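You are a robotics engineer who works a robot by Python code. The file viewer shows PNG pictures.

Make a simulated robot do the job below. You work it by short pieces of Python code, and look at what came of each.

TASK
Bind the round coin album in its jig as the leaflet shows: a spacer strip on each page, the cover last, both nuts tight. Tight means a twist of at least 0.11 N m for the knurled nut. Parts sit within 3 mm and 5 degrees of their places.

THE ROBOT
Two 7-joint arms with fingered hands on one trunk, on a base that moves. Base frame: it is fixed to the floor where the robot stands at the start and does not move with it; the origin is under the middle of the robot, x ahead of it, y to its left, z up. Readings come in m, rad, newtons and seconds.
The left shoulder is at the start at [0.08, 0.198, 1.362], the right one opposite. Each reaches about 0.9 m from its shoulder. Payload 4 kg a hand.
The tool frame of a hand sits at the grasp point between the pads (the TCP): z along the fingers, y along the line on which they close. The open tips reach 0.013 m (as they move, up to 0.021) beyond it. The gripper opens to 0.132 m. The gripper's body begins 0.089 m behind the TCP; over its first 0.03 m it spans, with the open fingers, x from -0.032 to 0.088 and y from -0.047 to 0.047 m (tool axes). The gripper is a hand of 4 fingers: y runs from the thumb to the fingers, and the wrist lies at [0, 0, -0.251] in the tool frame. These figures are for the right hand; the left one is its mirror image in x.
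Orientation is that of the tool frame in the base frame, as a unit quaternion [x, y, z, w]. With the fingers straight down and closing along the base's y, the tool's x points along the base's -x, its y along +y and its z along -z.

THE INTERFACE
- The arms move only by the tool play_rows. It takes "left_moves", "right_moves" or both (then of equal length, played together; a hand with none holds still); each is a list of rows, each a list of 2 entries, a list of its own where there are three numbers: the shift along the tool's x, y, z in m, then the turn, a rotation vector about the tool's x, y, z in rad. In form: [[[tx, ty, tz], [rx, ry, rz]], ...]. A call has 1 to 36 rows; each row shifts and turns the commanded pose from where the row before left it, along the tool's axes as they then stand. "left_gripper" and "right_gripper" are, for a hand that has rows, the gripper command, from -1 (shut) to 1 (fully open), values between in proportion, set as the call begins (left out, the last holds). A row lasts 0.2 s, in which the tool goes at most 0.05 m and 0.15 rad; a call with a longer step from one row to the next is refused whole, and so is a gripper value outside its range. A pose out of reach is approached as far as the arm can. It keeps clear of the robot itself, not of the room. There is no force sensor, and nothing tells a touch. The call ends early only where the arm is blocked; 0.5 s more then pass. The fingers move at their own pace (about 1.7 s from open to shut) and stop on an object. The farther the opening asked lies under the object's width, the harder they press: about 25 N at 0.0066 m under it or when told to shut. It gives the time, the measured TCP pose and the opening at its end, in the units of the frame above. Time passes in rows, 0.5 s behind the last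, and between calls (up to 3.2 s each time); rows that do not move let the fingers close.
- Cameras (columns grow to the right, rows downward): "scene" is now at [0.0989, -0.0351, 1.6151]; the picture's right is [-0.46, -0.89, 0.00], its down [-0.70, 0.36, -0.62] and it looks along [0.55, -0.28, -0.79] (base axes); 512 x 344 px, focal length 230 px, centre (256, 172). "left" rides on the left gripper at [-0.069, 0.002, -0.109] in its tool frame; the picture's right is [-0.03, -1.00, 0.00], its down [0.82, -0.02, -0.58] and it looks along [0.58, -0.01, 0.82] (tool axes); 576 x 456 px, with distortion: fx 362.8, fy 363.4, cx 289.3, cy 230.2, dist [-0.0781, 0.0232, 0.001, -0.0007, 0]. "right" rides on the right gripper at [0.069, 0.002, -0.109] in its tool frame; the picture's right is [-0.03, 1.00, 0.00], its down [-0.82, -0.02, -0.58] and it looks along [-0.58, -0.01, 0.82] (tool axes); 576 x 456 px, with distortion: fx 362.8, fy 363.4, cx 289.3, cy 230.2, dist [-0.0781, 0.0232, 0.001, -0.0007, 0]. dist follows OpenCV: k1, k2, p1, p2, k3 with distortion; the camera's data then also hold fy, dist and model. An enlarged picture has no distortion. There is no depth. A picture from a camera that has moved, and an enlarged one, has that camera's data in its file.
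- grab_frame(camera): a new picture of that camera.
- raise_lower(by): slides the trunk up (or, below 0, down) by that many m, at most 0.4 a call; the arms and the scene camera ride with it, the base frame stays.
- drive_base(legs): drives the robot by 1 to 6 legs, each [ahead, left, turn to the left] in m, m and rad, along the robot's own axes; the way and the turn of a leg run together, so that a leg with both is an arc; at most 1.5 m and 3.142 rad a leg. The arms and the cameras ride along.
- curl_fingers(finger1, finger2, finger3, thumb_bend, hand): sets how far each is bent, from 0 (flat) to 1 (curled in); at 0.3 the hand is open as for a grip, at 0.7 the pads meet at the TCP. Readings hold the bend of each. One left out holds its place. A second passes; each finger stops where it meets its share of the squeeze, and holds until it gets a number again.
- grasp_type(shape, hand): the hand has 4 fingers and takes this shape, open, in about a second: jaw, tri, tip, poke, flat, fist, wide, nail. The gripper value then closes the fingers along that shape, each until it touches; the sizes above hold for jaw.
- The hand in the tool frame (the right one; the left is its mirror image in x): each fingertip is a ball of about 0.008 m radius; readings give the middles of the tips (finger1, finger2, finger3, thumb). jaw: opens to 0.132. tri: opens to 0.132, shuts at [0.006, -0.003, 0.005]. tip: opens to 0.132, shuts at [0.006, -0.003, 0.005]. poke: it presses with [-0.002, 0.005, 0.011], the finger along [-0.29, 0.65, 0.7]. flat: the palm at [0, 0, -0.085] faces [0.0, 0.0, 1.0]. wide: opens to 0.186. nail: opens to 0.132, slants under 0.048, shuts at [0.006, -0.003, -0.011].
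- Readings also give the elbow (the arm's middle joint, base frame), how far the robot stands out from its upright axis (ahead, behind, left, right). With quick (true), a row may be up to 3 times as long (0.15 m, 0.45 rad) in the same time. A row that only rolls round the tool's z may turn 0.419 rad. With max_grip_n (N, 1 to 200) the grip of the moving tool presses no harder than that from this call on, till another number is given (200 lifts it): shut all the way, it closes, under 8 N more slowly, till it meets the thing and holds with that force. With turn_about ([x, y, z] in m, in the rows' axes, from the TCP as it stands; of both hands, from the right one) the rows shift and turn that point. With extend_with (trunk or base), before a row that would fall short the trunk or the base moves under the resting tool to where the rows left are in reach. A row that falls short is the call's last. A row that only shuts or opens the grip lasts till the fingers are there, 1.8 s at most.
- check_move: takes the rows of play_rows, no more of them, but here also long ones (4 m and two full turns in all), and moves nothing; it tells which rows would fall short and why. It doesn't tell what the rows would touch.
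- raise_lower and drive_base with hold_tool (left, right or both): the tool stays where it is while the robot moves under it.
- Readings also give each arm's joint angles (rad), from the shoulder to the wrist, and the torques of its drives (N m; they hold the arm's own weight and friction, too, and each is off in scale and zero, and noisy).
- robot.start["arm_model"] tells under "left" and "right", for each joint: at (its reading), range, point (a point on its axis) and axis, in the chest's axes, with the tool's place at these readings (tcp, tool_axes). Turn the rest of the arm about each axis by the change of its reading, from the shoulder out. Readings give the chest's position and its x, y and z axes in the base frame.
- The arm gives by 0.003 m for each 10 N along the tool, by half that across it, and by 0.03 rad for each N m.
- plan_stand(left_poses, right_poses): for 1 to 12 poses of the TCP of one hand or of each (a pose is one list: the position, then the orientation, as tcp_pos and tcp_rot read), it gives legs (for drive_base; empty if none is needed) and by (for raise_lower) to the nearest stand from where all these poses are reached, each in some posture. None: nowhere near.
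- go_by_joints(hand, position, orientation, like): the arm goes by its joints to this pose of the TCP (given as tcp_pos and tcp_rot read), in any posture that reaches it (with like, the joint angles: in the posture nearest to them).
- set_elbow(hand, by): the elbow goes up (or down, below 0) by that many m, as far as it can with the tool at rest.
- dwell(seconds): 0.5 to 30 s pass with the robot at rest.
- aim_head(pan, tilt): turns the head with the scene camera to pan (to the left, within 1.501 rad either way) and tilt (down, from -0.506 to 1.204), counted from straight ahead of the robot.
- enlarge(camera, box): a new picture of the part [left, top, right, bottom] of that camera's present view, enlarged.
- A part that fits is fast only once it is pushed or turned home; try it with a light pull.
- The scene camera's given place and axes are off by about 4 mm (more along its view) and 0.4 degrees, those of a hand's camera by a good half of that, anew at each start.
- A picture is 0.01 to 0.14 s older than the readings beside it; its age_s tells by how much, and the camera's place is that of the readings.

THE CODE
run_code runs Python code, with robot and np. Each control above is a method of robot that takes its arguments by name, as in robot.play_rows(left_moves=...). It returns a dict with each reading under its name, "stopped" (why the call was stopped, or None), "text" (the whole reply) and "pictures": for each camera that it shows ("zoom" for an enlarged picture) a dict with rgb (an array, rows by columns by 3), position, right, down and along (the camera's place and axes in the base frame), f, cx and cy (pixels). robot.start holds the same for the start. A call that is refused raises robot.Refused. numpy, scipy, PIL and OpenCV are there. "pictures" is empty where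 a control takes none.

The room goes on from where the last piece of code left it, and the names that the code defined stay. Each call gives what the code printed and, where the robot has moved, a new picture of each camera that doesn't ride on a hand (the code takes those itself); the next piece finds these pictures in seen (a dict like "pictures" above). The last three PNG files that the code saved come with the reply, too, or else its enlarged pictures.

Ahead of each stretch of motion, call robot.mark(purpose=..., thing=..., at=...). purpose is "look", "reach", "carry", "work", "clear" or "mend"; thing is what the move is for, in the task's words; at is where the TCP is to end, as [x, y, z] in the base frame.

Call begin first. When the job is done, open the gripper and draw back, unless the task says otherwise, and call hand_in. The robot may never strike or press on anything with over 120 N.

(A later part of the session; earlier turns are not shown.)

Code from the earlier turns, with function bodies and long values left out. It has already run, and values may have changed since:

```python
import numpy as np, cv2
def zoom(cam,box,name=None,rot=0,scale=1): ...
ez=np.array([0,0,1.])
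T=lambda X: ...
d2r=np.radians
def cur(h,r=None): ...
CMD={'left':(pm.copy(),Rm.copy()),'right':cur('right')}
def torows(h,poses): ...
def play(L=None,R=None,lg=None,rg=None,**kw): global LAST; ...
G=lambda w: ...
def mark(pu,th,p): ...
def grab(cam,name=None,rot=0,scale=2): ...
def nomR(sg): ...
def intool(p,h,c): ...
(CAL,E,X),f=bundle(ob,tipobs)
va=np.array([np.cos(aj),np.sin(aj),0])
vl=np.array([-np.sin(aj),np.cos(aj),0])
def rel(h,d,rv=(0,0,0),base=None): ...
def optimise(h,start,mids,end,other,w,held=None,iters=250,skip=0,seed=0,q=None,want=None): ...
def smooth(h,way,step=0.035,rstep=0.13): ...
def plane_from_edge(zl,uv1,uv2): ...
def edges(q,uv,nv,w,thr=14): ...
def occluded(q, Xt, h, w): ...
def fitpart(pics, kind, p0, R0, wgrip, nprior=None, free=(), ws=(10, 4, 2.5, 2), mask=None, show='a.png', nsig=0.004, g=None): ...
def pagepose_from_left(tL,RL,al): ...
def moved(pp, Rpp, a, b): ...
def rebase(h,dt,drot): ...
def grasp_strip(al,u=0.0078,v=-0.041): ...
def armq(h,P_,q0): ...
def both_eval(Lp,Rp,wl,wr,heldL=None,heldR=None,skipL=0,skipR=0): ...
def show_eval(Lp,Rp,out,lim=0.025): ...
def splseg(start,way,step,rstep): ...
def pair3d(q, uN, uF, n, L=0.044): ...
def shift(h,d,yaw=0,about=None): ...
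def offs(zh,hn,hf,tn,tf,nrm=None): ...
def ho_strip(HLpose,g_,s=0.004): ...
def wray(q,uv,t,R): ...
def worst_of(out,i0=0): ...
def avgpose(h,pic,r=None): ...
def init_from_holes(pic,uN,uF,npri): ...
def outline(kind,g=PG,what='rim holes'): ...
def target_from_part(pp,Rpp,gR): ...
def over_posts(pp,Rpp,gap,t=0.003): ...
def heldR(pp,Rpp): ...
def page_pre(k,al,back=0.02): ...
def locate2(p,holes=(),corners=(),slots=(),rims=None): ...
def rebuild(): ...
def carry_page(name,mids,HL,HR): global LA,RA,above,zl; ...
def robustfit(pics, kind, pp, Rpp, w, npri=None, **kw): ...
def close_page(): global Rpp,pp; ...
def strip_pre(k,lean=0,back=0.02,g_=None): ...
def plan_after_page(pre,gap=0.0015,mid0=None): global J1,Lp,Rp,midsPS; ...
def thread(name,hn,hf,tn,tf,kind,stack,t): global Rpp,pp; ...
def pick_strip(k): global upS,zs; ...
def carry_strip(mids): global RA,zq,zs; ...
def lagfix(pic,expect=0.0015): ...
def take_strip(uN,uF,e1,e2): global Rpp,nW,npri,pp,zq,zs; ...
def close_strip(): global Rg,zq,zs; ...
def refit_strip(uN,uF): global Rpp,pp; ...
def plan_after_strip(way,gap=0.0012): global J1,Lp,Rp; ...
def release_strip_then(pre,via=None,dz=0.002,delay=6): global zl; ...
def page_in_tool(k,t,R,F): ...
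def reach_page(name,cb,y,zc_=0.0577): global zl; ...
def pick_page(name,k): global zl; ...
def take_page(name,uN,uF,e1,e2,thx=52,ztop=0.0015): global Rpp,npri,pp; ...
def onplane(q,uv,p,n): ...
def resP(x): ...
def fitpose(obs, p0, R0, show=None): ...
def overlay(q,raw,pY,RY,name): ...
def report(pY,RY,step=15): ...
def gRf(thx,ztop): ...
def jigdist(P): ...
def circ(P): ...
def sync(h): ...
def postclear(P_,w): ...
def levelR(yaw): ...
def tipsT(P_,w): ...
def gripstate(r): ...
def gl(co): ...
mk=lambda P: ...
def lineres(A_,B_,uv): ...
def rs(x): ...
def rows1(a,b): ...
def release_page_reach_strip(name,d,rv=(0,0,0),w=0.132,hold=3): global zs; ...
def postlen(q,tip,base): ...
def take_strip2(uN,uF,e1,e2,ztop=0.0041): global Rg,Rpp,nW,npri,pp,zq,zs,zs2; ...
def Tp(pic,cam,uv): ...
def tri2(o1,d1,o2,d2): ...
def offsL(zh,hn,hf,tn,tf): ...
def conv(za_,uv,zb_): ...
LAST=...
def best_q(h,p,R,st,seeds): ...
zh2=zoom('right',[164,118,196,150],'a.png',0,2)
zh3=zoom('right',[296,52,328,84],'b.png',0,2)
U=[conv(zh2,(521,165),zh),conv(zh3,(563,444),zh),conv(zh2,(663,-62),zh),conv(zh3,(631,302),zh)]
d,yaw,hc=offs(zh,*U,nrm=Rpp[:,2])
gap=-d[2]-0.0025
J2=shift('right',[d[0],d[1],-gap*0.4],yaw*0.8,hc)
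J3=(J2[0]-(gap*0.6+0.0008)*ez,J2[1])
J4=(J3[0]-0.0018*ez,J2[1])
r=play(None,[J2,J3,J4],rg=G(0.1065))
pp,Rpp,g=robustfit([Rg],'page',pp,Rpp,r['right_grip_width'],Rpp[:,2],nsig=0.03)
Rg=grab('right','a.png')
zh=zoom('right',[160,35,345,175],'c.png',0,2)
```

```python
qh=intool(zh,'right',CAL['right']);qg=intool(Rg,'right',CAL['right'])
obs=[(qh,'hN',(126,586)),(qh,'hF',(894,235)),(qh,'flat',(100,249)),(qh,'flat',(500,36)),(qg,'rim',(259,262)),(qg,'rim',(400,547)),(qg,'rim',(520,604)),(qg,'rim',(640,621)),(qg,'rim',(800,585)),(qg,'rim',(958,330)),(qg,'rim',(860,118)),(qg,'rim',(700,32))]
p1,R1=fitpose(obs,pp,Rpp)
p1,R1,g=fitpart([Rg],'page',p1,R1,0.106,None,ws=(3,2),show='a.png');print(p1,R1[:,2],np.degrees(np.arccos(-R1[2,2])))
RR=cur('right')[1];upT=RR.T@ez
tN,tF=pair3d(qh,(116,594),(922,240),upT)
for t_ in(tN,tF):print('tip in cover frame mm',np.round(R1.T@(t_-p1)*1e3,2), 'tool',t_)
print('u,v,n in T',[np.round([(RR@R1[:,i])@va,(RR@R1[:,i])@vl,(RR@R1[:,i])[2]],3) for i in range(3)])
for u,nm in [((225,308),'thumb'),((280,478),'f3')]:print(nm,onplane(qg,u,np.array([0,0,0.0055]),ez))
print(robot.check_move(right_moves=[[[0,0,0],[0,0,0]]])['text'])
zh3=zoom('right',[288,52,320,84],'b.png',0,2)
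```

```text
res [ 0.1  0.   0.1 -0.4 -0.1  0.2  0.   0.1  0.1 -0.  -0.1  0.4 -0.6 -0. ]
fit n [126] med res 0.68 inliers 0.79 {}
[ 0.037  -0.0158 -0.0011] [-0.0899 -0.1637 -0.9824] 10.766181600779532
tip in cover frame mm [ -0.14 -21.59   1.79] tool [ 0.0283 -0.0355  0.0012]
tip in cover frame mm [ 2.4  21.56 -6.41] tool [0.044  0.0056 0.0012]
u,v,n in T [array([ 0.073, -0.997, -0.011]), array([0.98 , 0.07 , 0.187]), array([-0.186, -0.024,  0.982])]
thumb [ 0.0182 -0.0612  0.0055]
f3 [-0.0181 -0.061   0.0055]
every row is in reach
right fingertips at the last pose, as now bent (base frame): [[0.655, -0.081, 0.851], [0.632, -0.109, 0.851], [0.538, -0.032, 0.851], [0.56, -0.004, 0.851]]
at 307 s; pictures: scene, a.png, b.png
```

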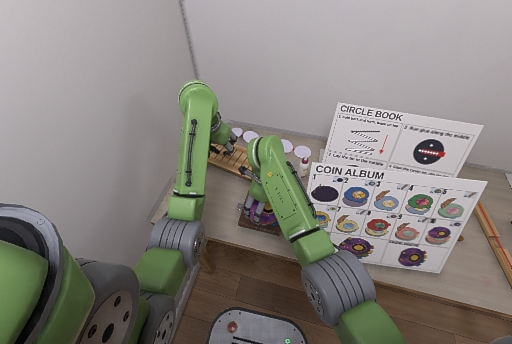

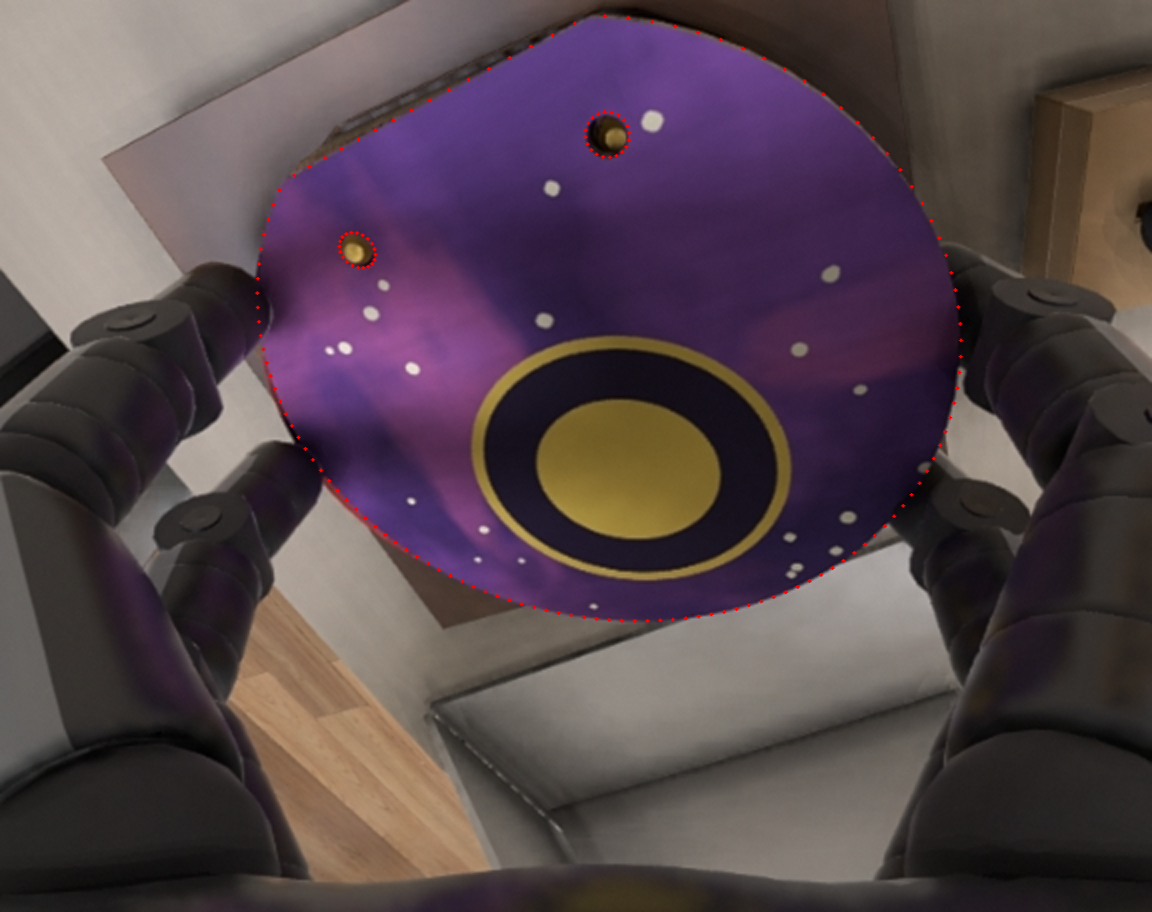

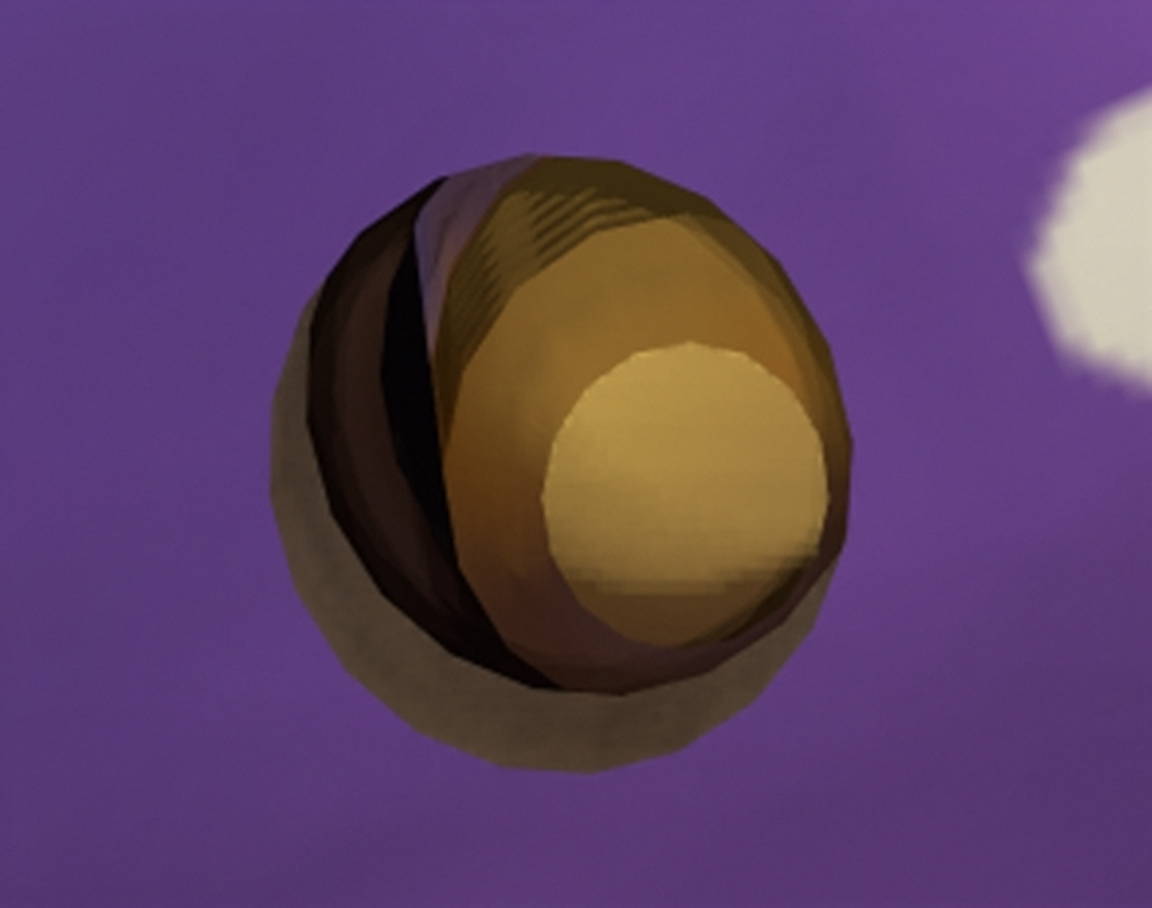

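```python
hFw=RR@(p1+R1@[0,0.022,-0.0025]-tF);print('far hole bottom - tip (a,l,z) mm',np.round([hFw@va*1e3,hFw@vl*1e3,hFw[2]*1e3],2))
ang=-(hFw@vl)/0.044;print(np.degrees(ang));assert -0.08<ang<0
piv=CMD['right'][0]+CMD['right'][1]@tN
Rp=[shift('right',[0,0,0.0008*min(1,k/2)],ang*k/4,piv) for k in(1,2,3,4)]
mark('mend','cover',Rp[-1][0]);r=play(None,Rp);print(LAST['right_fingertips'])
Rg=grab('right','a.png');zh=zoom('right',[160,35,345,175],'b.png',0,2)
```

```text
far hole bottom - tip (a,l,z) mm [-0.47  2.33  3.95]
-3.0307864339393906
right T [-0.0009 -0.0008  0.8554] err mm [ 0.3 -1.8 -0.8] deg [-0.03  0.47  0.16] w 0.1056 q [-0.588, -0.08, 1.293, 0.569, 2.342, 2.234, -2.899]
t 308.0 chest [0.132, 0.0166, 1.2719]
[[0.0177, 0.0614, 0.0054], [-0.0178, 0.062, 0.0053], [-0.0178, -0.0605, 0.005], [0.0175, -0.0619, 0.0052]]
at 309 s; pictures: scene, a.png, b.png
```

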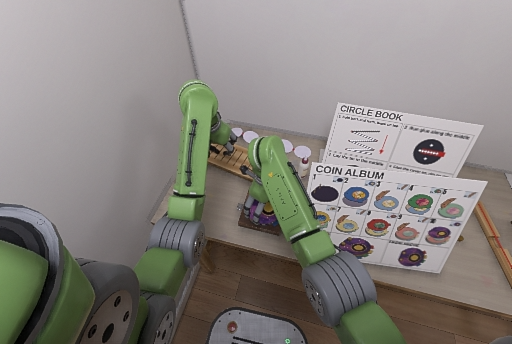

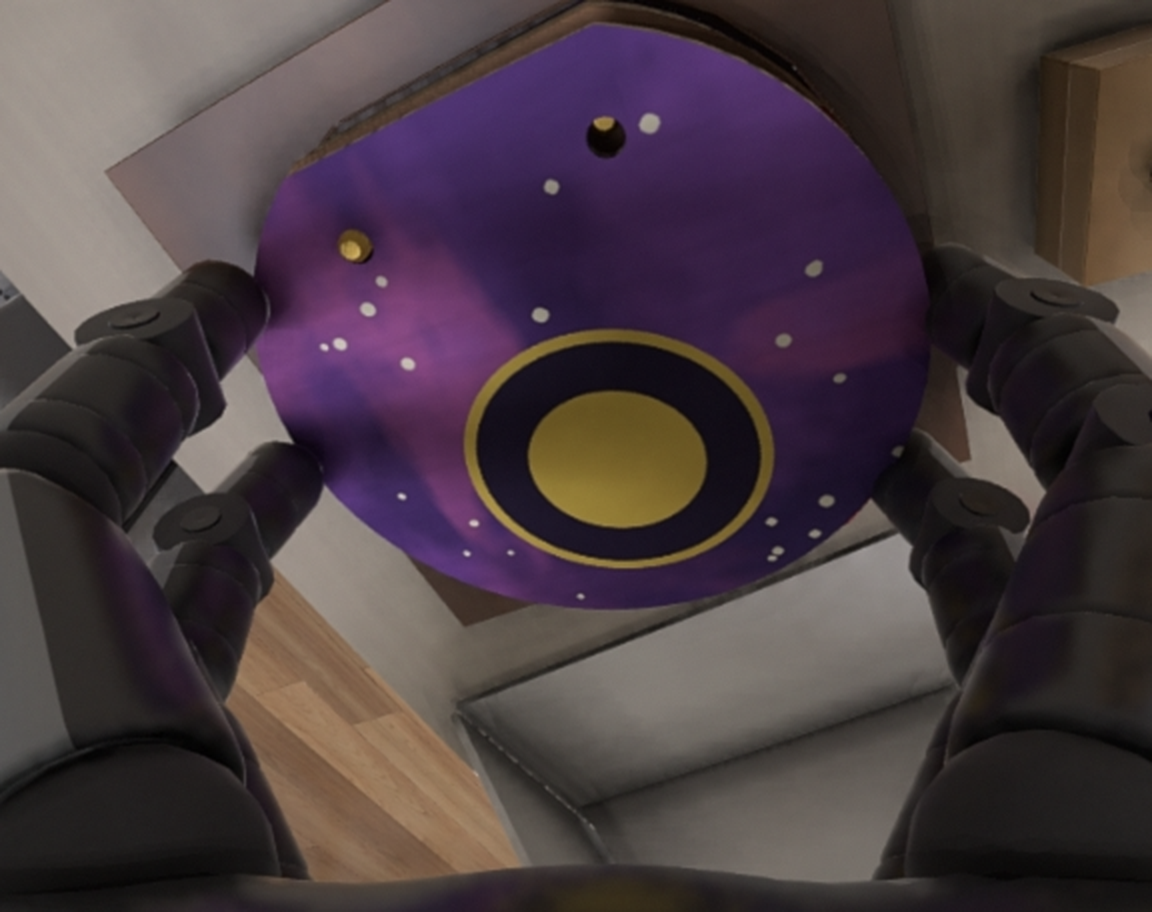

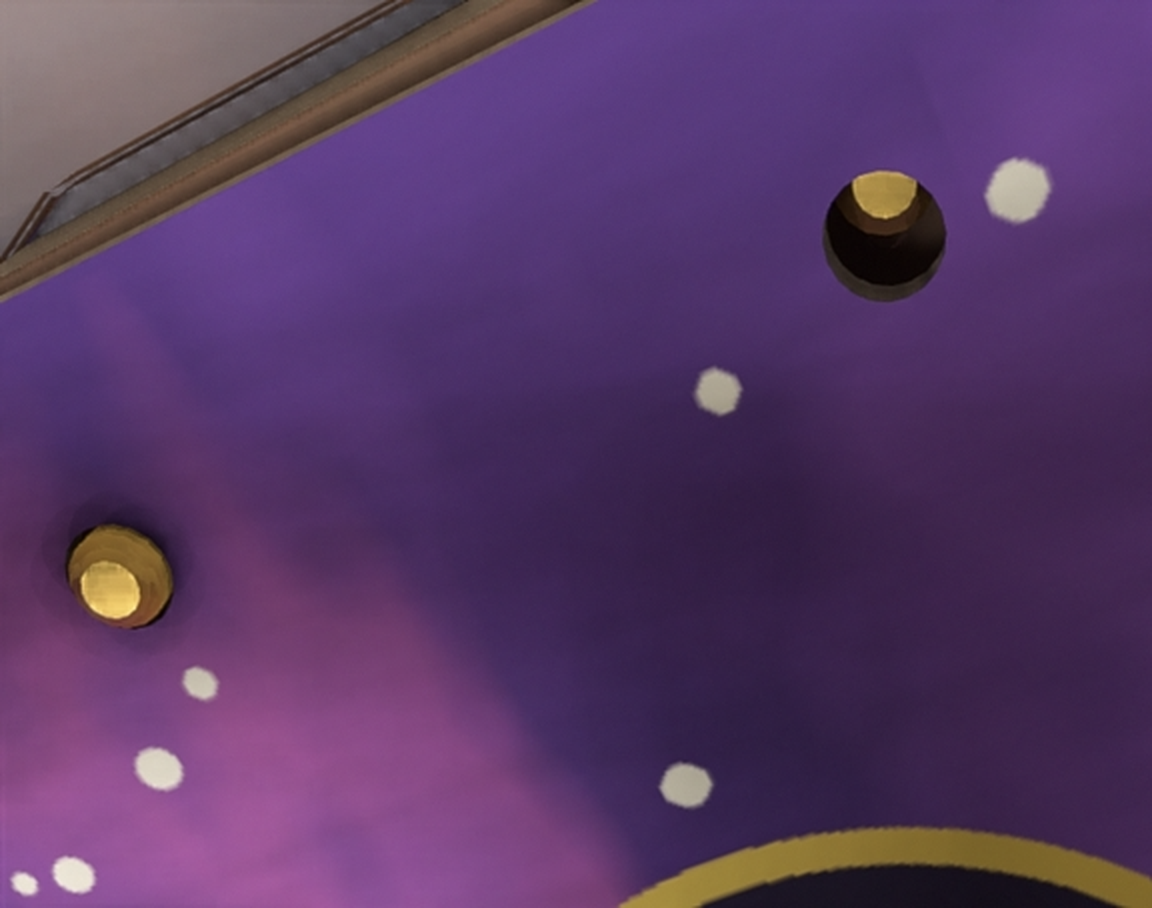

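```python
def coverstate(hN_,hF_,tN_,tF_,fl,rims):
    global p1,R1,tN,tF,RR,hFw
    qh=intool(zh,'right',CAL['right']);qg=intool(Rg,'right',CAL['right'])
    obs=[(qh,'hN',hN_),(qh,'hF',hF_)]+[(qh,'flat',u) for u in fl]+[(qg,'rim',u) for u in rims]
    p1,R1=fitpose(obs,p1,R1)
    p1,R1,g=fitpart([Rg],'page',p1,R1,0.106,None,ws=(3,2),show='a.png');print(p1,R1[:,2],np.degrees(np.arccos(-R1[2,2])))
    RR=cur('right')[1];upT=RR.T@ez;tN,tF=pair3d(qh,tN_,tF_,upT)
    for t_ in(tN,tF):print('tip in cover frame mm',np.round(R1.T@(t_-p1)*1e3,2), 'tool',t_)
    print('u,v,n in T',[np.round([(RR@R1[:,i])@va,(RR@R1[:,i])@vl,(RR@R1[:,i])[2]],3) for i in range(3)])
    hFw=RR@(p1+R1@[0,0.022,-0.0025]-tF);print('far hole bottom - tip (a,l,z) mm',np.round([hFw@va*1e3,hFw@vl*1e3,hFw[2]*1e3],2))
coverstate((120,576),(885,235),(110,590),(885,186),[(100,250),(500,47)],[(255,280),(400,548),(520,599),(610,609),(780,570),(930,300),(860,150),(700,40)])
zh3=zoom('right',[288,50,320,82],'b.png',0,2)
```

```text
res [ 0.2 -0.  -0.1 -0.1 -0.   0.1  0.2 -0.  -0.1  0.1 -0.1  0.   0.2 -0.4]
fit n [136] med res 0.58 inliers 0.87 {}
[ 0.0362 -0.0164  0.003 ] [-0.078  -0.1004 -0.9919] 7.30722982059329
tip in cover frame mm [ -0.27 -21.21   3.16] tool [ 0.028  -0.0362  0.0025]
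tip in cover frame mm [-1.33 22.46 -2.1 ] tool [0.0462 0.0039 0.0023]
u,v,n in T [array([-0.004, -0.999, -0.032]), array([ 0.993, -0.008,  0.119]), array([-0.119, -0.031,  0.992])]
far hole bottom - tip (a,l,z) mm [-0.41 -1.31 -0.5 ]
at 312 s; pictures: a.png, b.png
```

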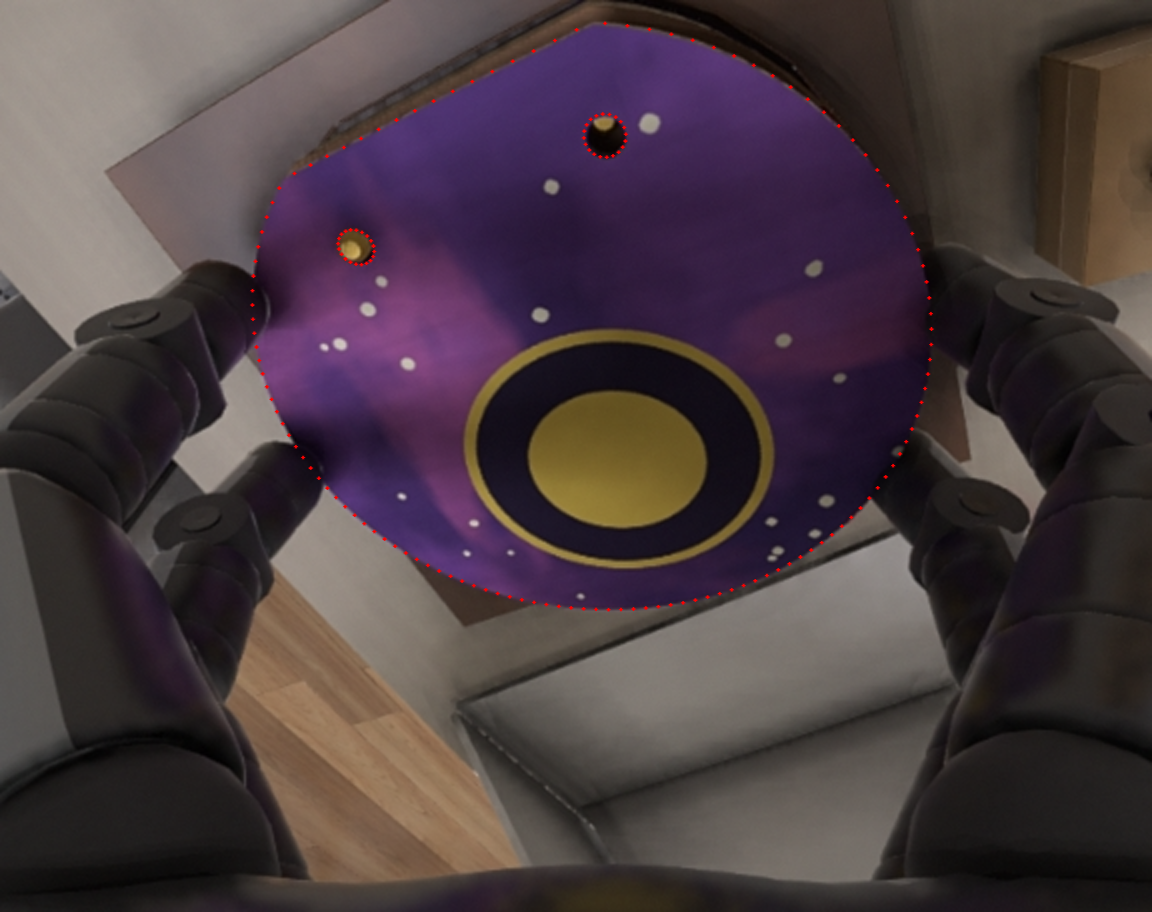

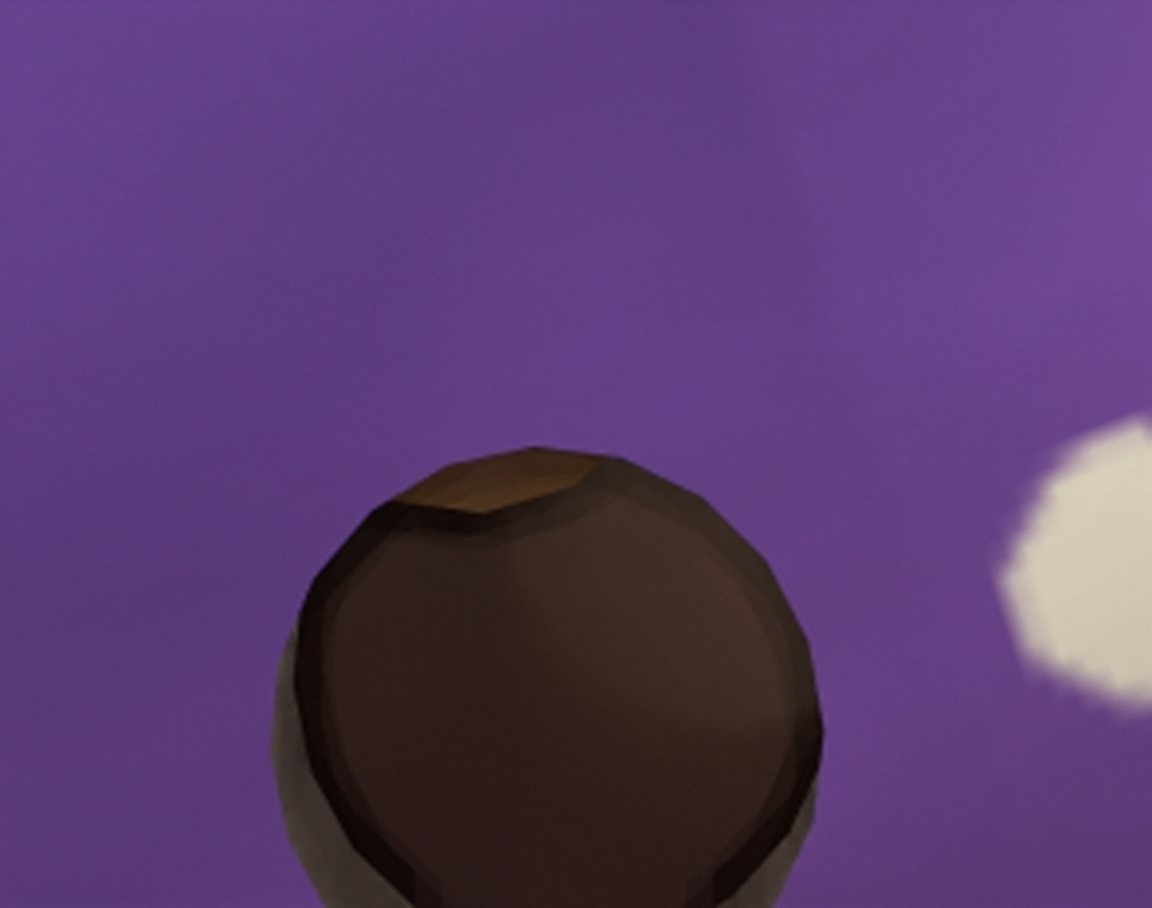

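```python
Rg=grab('right','b.png');zh=zoom('right',[160,35,345,175],'c.png',0,2);zs=zoom('scene',[232,185,292,230],'a.png',0,2)
```

```text
at 312 s; pictures: b.png, c.png, a.png
```

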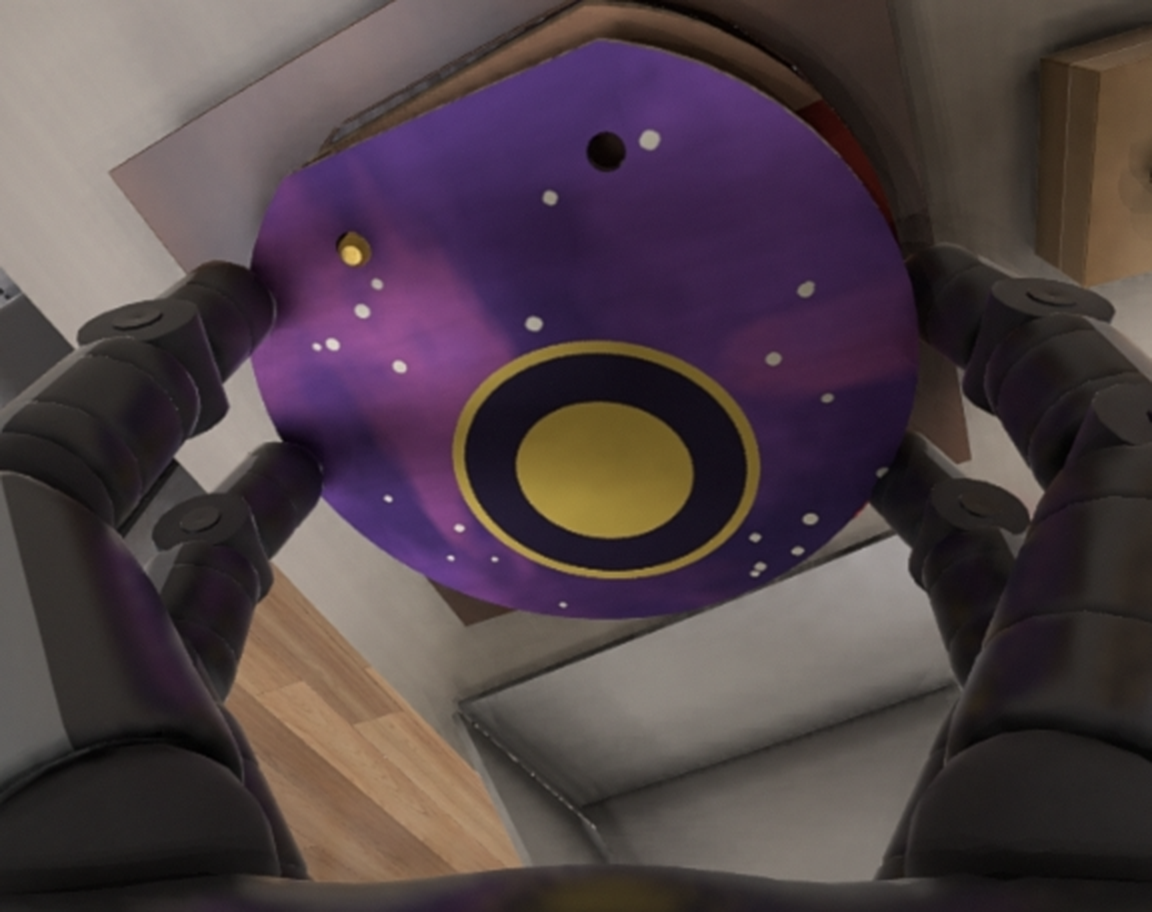

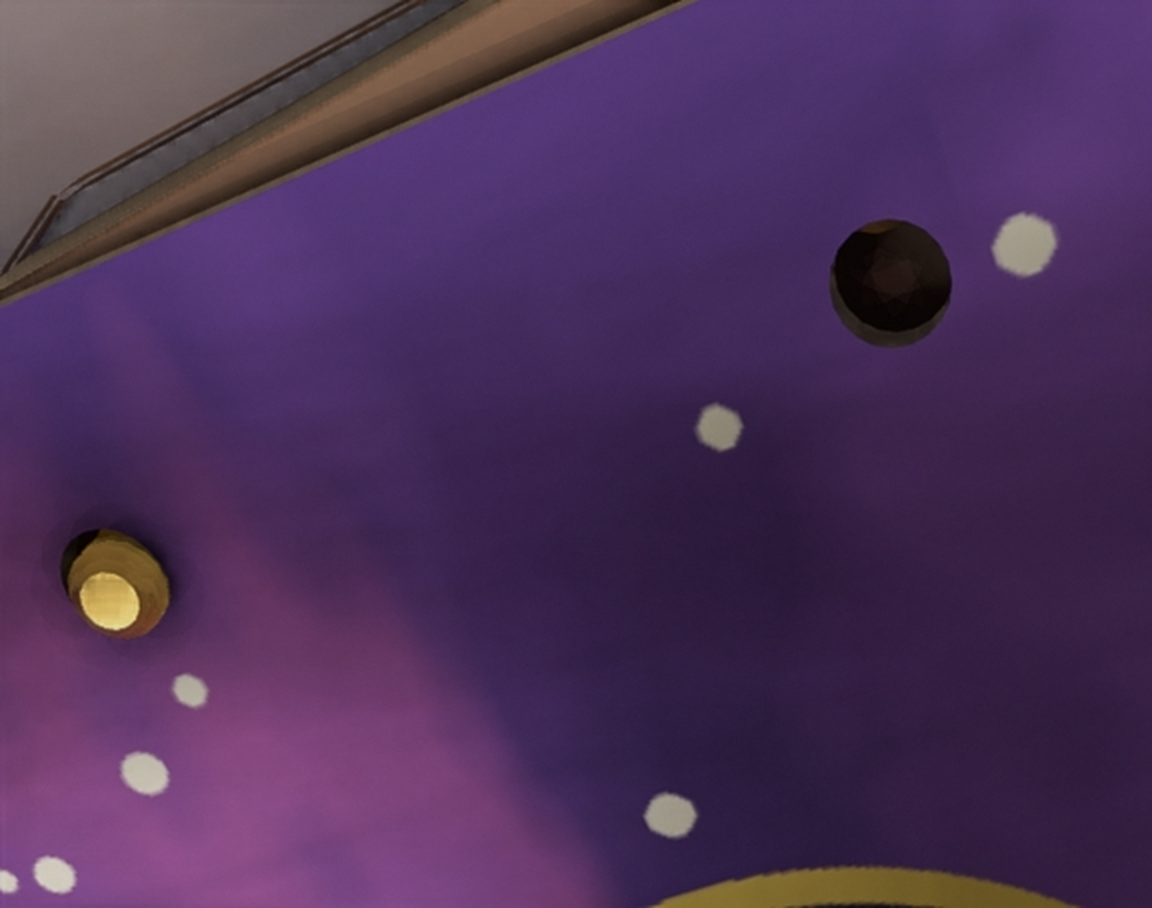

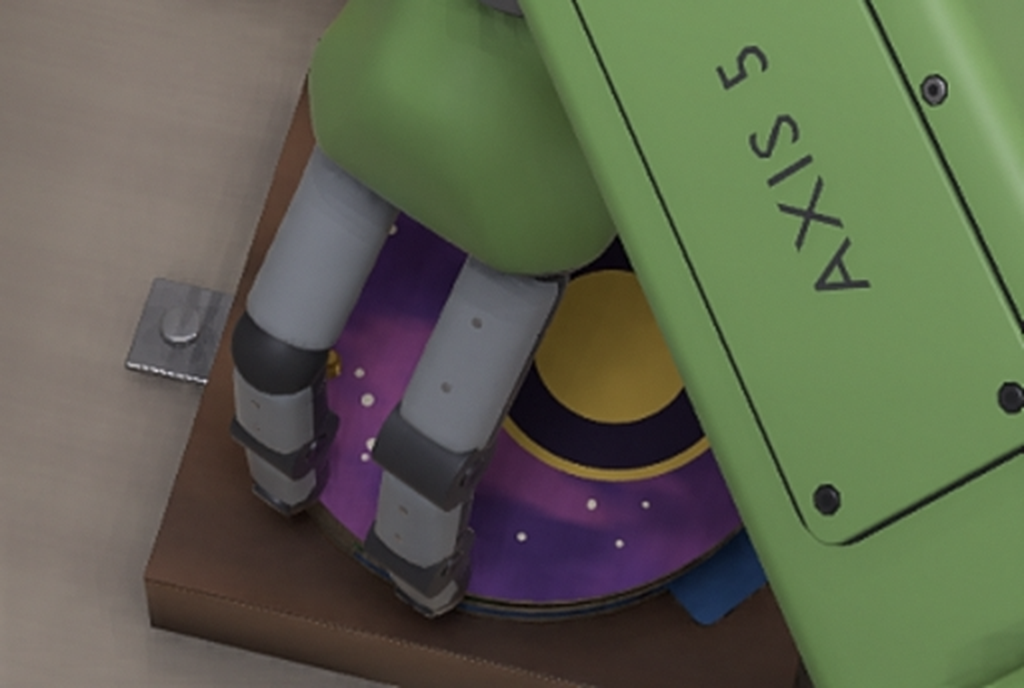

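```python
coverstate((116,581),(891,283),(110,601),(872,176),[(100,260),(600,40)],[(251,330),(400,560),(520,612),(610,619),(780,575),(918,320),(850,165),(700,58)])
for nm,f in zip(('f1','f2','f3','th'),LAST['right_fingertips']):
    u=R1.T@(np.array(f)-p1);w=T(cur('right')[0]+RR@np.array(f))
    print(nm,'ang',round(np.degrees(np.arctan2(u[1],u[0]-0.04))%360),'r',round(np.hypot(u[1],0.04-u[0]),4),'ball above mid-plane mm',round((u[2]+0.00125)*1e3,1),'T',w)
print('tips T',T(cur('right')[0]+RR@tN),T(cur('right')[0]+RR@tF))
for t_ in range(0,360,30):
    a_=d2r(t_);x=p1+R1@[0.04+0.06*np.cos(a_),0.06*np.sin(a_),-0.0025];print(t_,'bottom rel tips mm',round((RR@(x-tN))[2]*1e3,1))
```

```text
res [ 0.3 -0.1 -0.  -0.4 -0.2  0.1  0.3  0.2 -0.4  0.2  0.1  0.1  0.  -0.4]
fit n [127] med res 0.67 inliers 0.84 {}
[ 0.0351 -0.0166  0.0031] [-0.063  -0.1107 -0.9919] 7.315511717484608
tip in cover frame mm [  0.22 -20.88   3.3 ] tool [ 0.0275 -0.0363  0.0025]
tip in cover frame mm [-3.83 22.6  -2.11] tool [0.0466 0.0033 0.0023]
u,v,n in T [array([-0.047, -0.999, -0.019]), array([ 0.991, -0.049,  0.122]), array([-0.122, -0.013,  0.992])]
far hole bottom - tip (a,l,z) mm [-0.72 -3.79 -0.54]
f1 ang 87 r 0.0664 ball above mid-plane mm -8.6 T [ 0.0625 -0.0087  0.8497]
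f2 ang 56 r 0.066 ball above mid-plane mm -6.3 T [ 0.0491 -0.0416  0.8499]
f3 ang 264 r 0.0596 ball above mid-plane mm 7.6 T [-0.0635  0.0067  0.8507]
th ang 231 r 0.0624 ball above mid-plane mm 5.3 T [-0.0509  0.0397  0.8504]
tips T [-0.0234  0.0388  0.853 ] [0.0205 0.0408 0.853 ]
0 bottom rel tips mm -5.1
30 bottom rel tips mm -1.3
60 bottom rel tips mm 1.8
90 bottom rel tips mm 3.3
120 bottom rel tips mm 2.9
150 bottom rel tips mm 0.7
180 bottom rel tips mm -2.8
210 bottom rel tips mm -6.6
240 bottom rel tips mm -9.7
270 bottom rel tips mm -11.3
300 bottom rel tips mm -10.8
330 bottom rel tips mm -8.6
at 312 s; pictures: a.png
```

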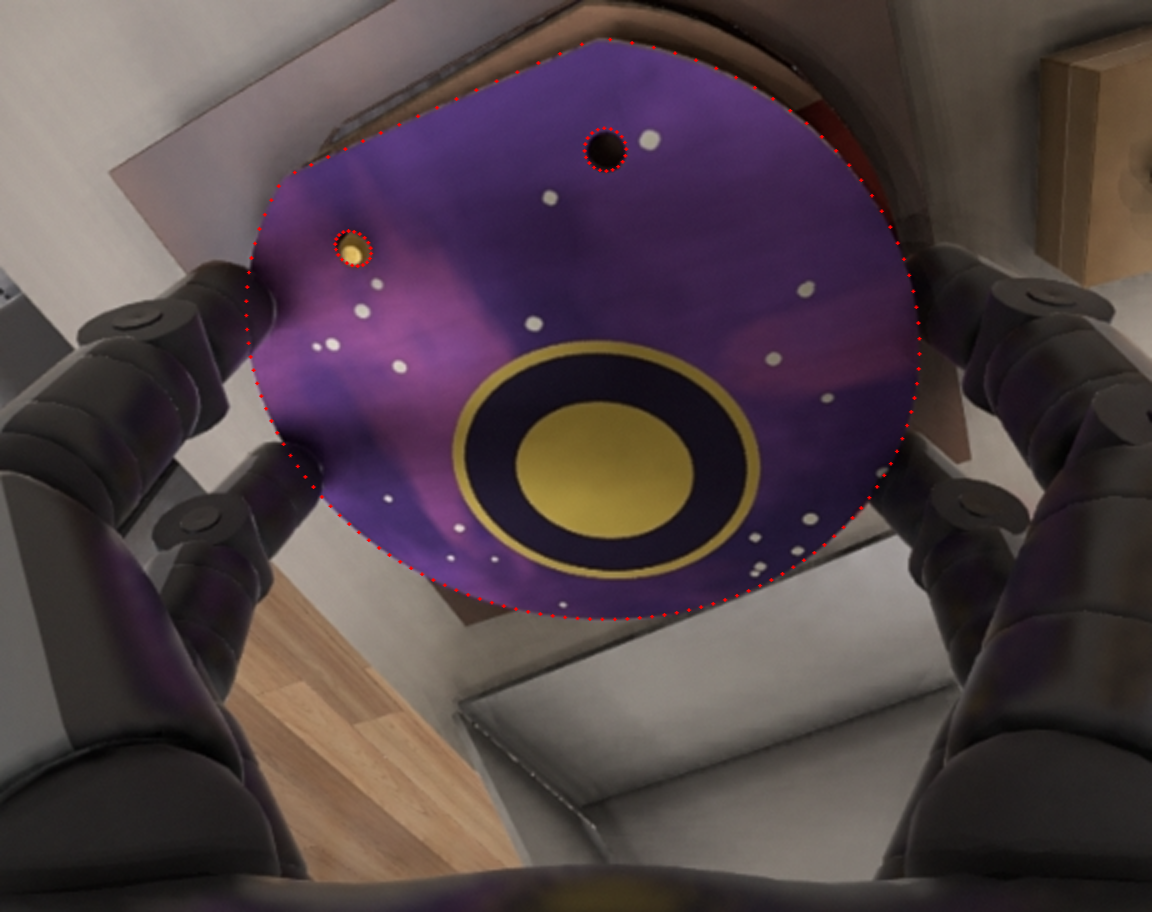

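```python
K=shift('right',[0,0,0.0012]);mark('mend','cover',K[0]);r=play(None,[K,K],rg=1,max_grip_n=200);print(LAST['right_fingertips'])
```

```text
right T [-0.0018 -0.0002  0.8576] err mm [-0.4 -0.9  0.2] deg [-0.09  0.32  0.16] w 0.1318 q [-0.59, -0.08, 1.297, 0.569, 2.34, 2.238, -2.899]
t 312.8 chest [0.132, 0.0166, 1.2719]
[[0.0188, 0.0743, 0.0052], [-0.0182, 0.0737, 0.0052], [-0.0177, -0.0741, 0.0061], [0.019, -0.0738, 0.0058]]
at 313 s; pictures: scene
```

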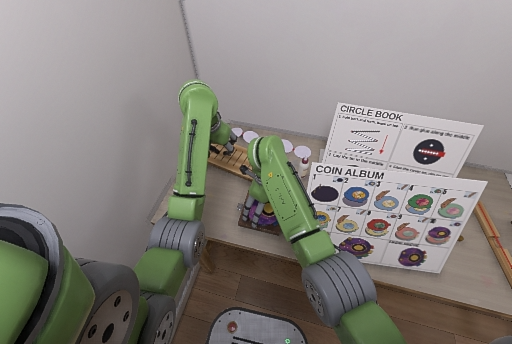

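```python
Rg=grab('right','b.png');zh=zoom('right',[160,35,345,175],'c.png',0,2)
```

```text
at 313 s; pictures: b.png, c.png
```

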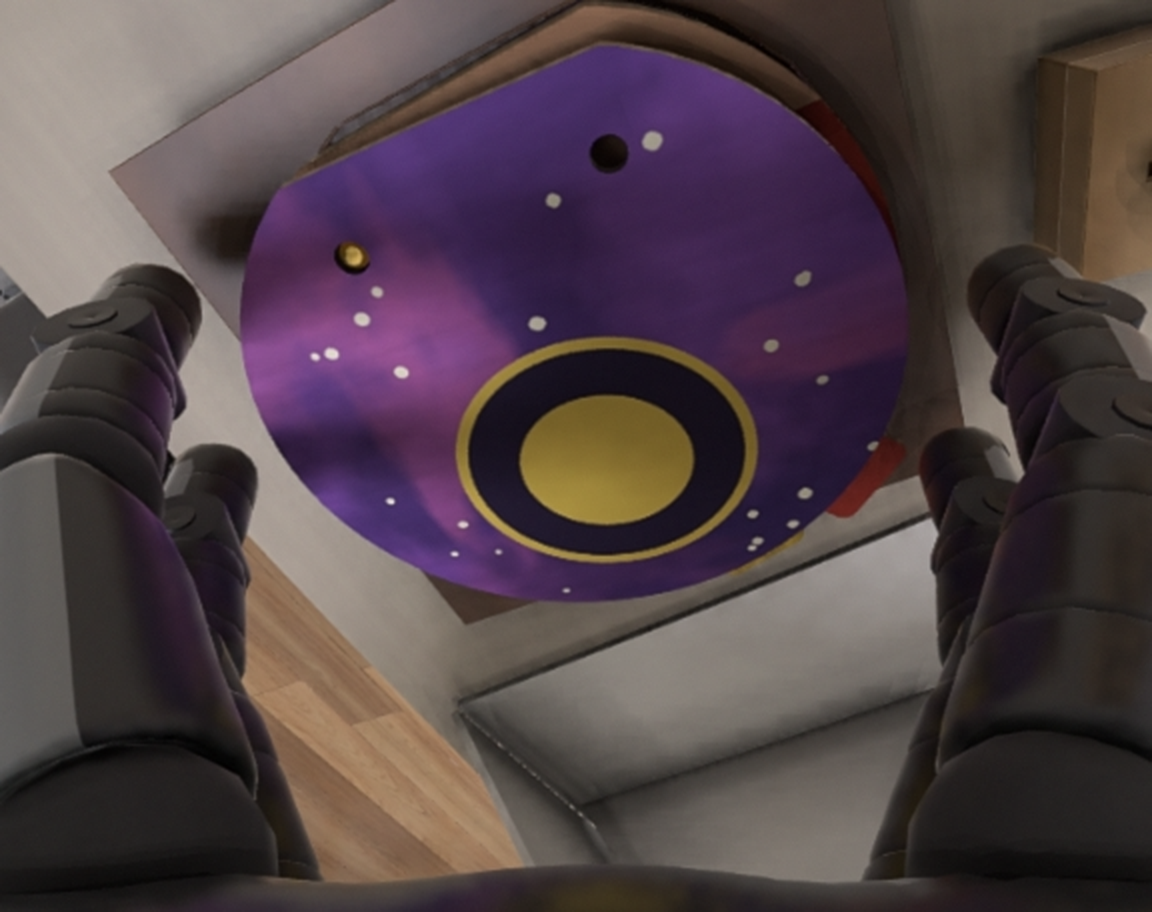

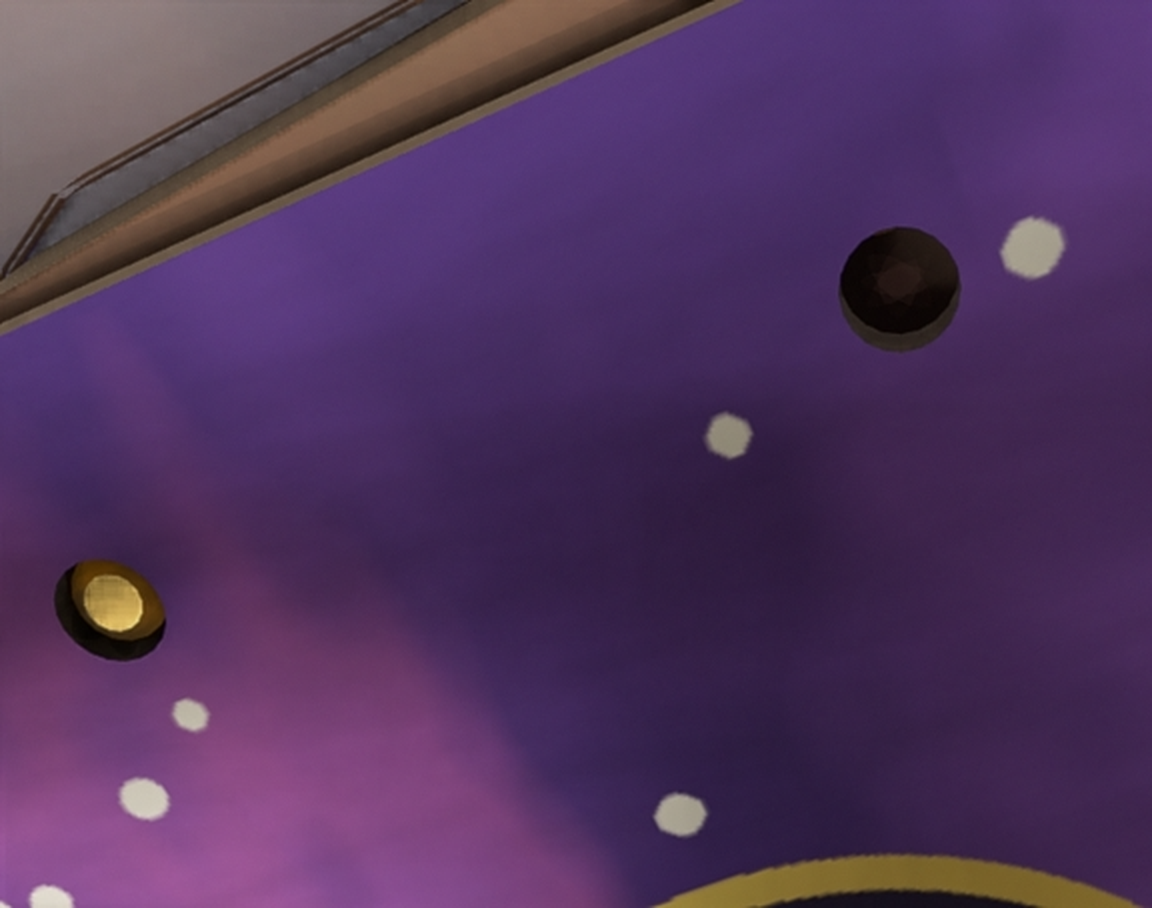

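```python
coverstate((110,610),(900,288),(113,603),(876,178),[(100,288),(600,66)],[(240,320),(400,552),(520,595),(600,602),(780,545),(908,320),(850,160),(700,62)])
print(Rg['age_s']);print('tips T',T(cur('right')[0]+RR@tN),T(cur('right')[0]+RR@tF))
for t_ in range(0,360,30):
    a_=d2r(t_);x=p1+R1@[0.04+0.06*np.cos(a_),0.06*np.sin(a_),-0.0025];print(t_,'bottom rel tips mm',round((RR@(x-tN))[2]*1e3,1),'r from stack centre',np.round(np.hypot(*(T(cur('right')[0]+RR@x)-T(cur('right')[0]+RR@(tN+tF)/2)+[0,0.04,0])[:2]),4))
zs=zoom('scene',[232,185,292,230],'b.png',0,2)
```

```text
res [ 0.1 -0.1 -0.1 -0.1  0.   0.3 -0.3  0.7 -0.  -0.6  0.1  0.6 -0.5 -0.2]
fit n [127] med res 0.66 inliers 0.78 {}
[ 0.0345 -0.016   0.0021] [-0.1137 -0.0158 -0.9934] 6.593620495990171
tip in cover frame mm [ -0.41 -21.34   0.93] tool [ 0.0274 -0.0362  0.0023]
tip in cover frame mm [-4.35 22.4  -1.81] tool [0.0465 0.0035 0.0023]
u,v,n in T [array([-0.045, -0.994, -0.1  ]), array([ 0.997, -0.05 ,  0.053]), array([-0.058, -0.097,  0.994])]
far hole bottom - tip (a,l,z) mm [-0.56 -4.24 -1.14]
0.096
tips T [-0.0243  0.0392  0.8552] [0.0197 0.0412 0.8552]
0 bottom rel tips mm -12.3 r from stack centre 0.0617
30 bottom rel tips mm -9.9 r from stack centre 0.0606
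60 bottom rel tips mm -6.5 r from stack centre 0.0592
90 bottom rel tips mm -3.1 r from stack centre 0.0577
120 bottom rel tips mm -0.5 r from stack centre 0.0568
150 bottom rel tips mm 0.5 r from stack centre 0.0568
180 bottom rel tips mm -0.3 r from stack centre 0.0577
210 bottom rel tips mm -2.7 r from stack centre 0.0593
240 bottom rel tips mm -6.1 r from stack centre 0.061
270 bottom rel tips mm -9.5 r from stack centre 0.0622
300 bottom rel tips mm -12.1 r from stack centre 0.0627
330 bottom rel tips mm -13.1 r from stack centre 0.0625
at 313 s; pictures: a.png, b.png
```

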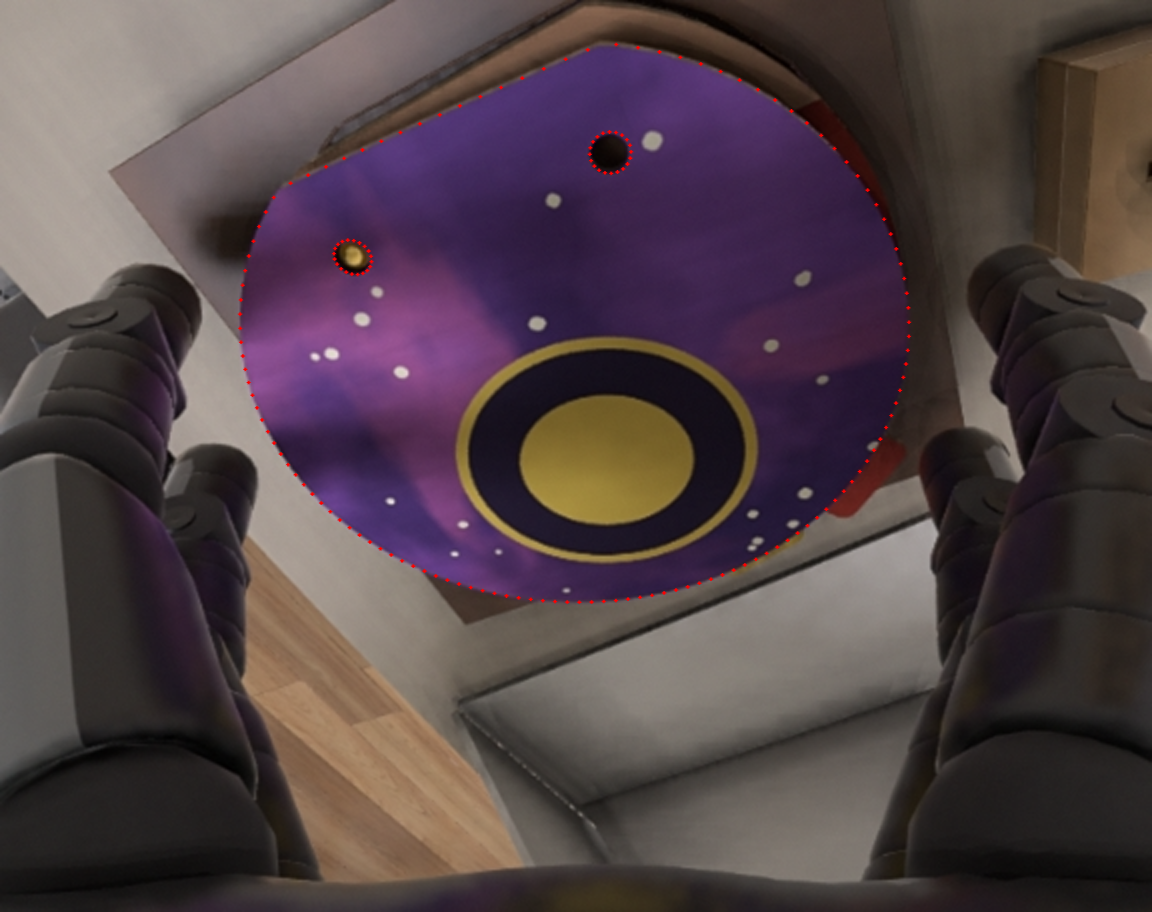

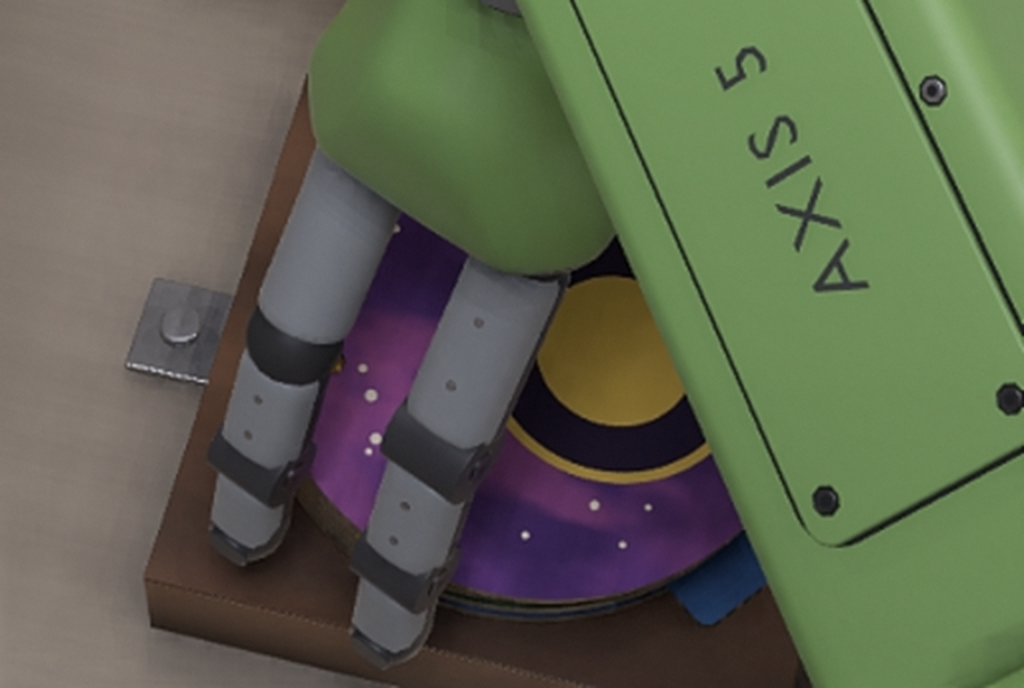

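```python
dirT=lambda deg:RR.T@(np.cos(d2r(deg))*(-vl)+np.sin(d2r(deg))*va)
dn=RR.T@(-ez);vv=(tF-tN)/np.linalg.norm(tF-tN);uu=np.cross(vv,-dn)
Cn=(tN+tF)/2+0.04*uu;Cc=p1+0.04*R1[:,0];print('nominal centre',Cn,'cover centre',Cc,uu,dirT(0))
f3=np.array([-0.018,-0.074,0.0055]);th=np.array([0.0187,-0.074,0.0055])
Fend=Cn+0.0670*dirT(262);Fend+=dn*((tN-Fend)@dn+0.005)
dE=Fend-f3;dP=dE-0.006*dirT(55);print('shift end',dE,'pre',dP)
for nm,dd in(('now',0*dE),('pre',dP),('end',dE)):
    print(nm,'f3 gap to cover',round(np.linalg.norm((f3+dd-Cc)[:2])-0.068,4),'thumb gap',round(np.linalg.norm((th+dd-Cc)[:2])-0.068,4),'thumb gap nominal',round(np.linalg.norm((th+dd-Cn)[:2])-0.068,4))
Rp=[rel('right',dP*0.5),rel('right',dP)]+[rel('right',dP+(dE-dP)*k/6) for k in range(1,7)]
print(robot.check_move(right_moves=torows('right',Rp))['text'])
```

```text
nominal centre [0.0009 0.0011 0.0024] cover centre [-0.0027 -0.002   0.0062] [-0.9004  0.435   0.0013] [-0.9191  0.394   0.0014]
shift end [0.0014 0.0104 0.0019] pre [0.0026 0.0045 0.0019]
now f3 gap to cover 0.0056 thumb gap 0.0071 thumb gap nominal 0.0091
pre f3 gap to cover 0.0007 thumb gap 0.0036 thumb gap nominal 0.0054
end f3 gap to cover -0.0049 thumb gap -0.0023 thumb gap nominal -0.0006
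every row is in reach
right fingertips at the last pose, as now bent (base frame): [[0.669, -0.099, 0.851], [0.645, -0.126, 0.851], [0.536, -0.026, 0.851], [0.561, 0.001, 0.85]]
at 313 s; pictures: scene
```

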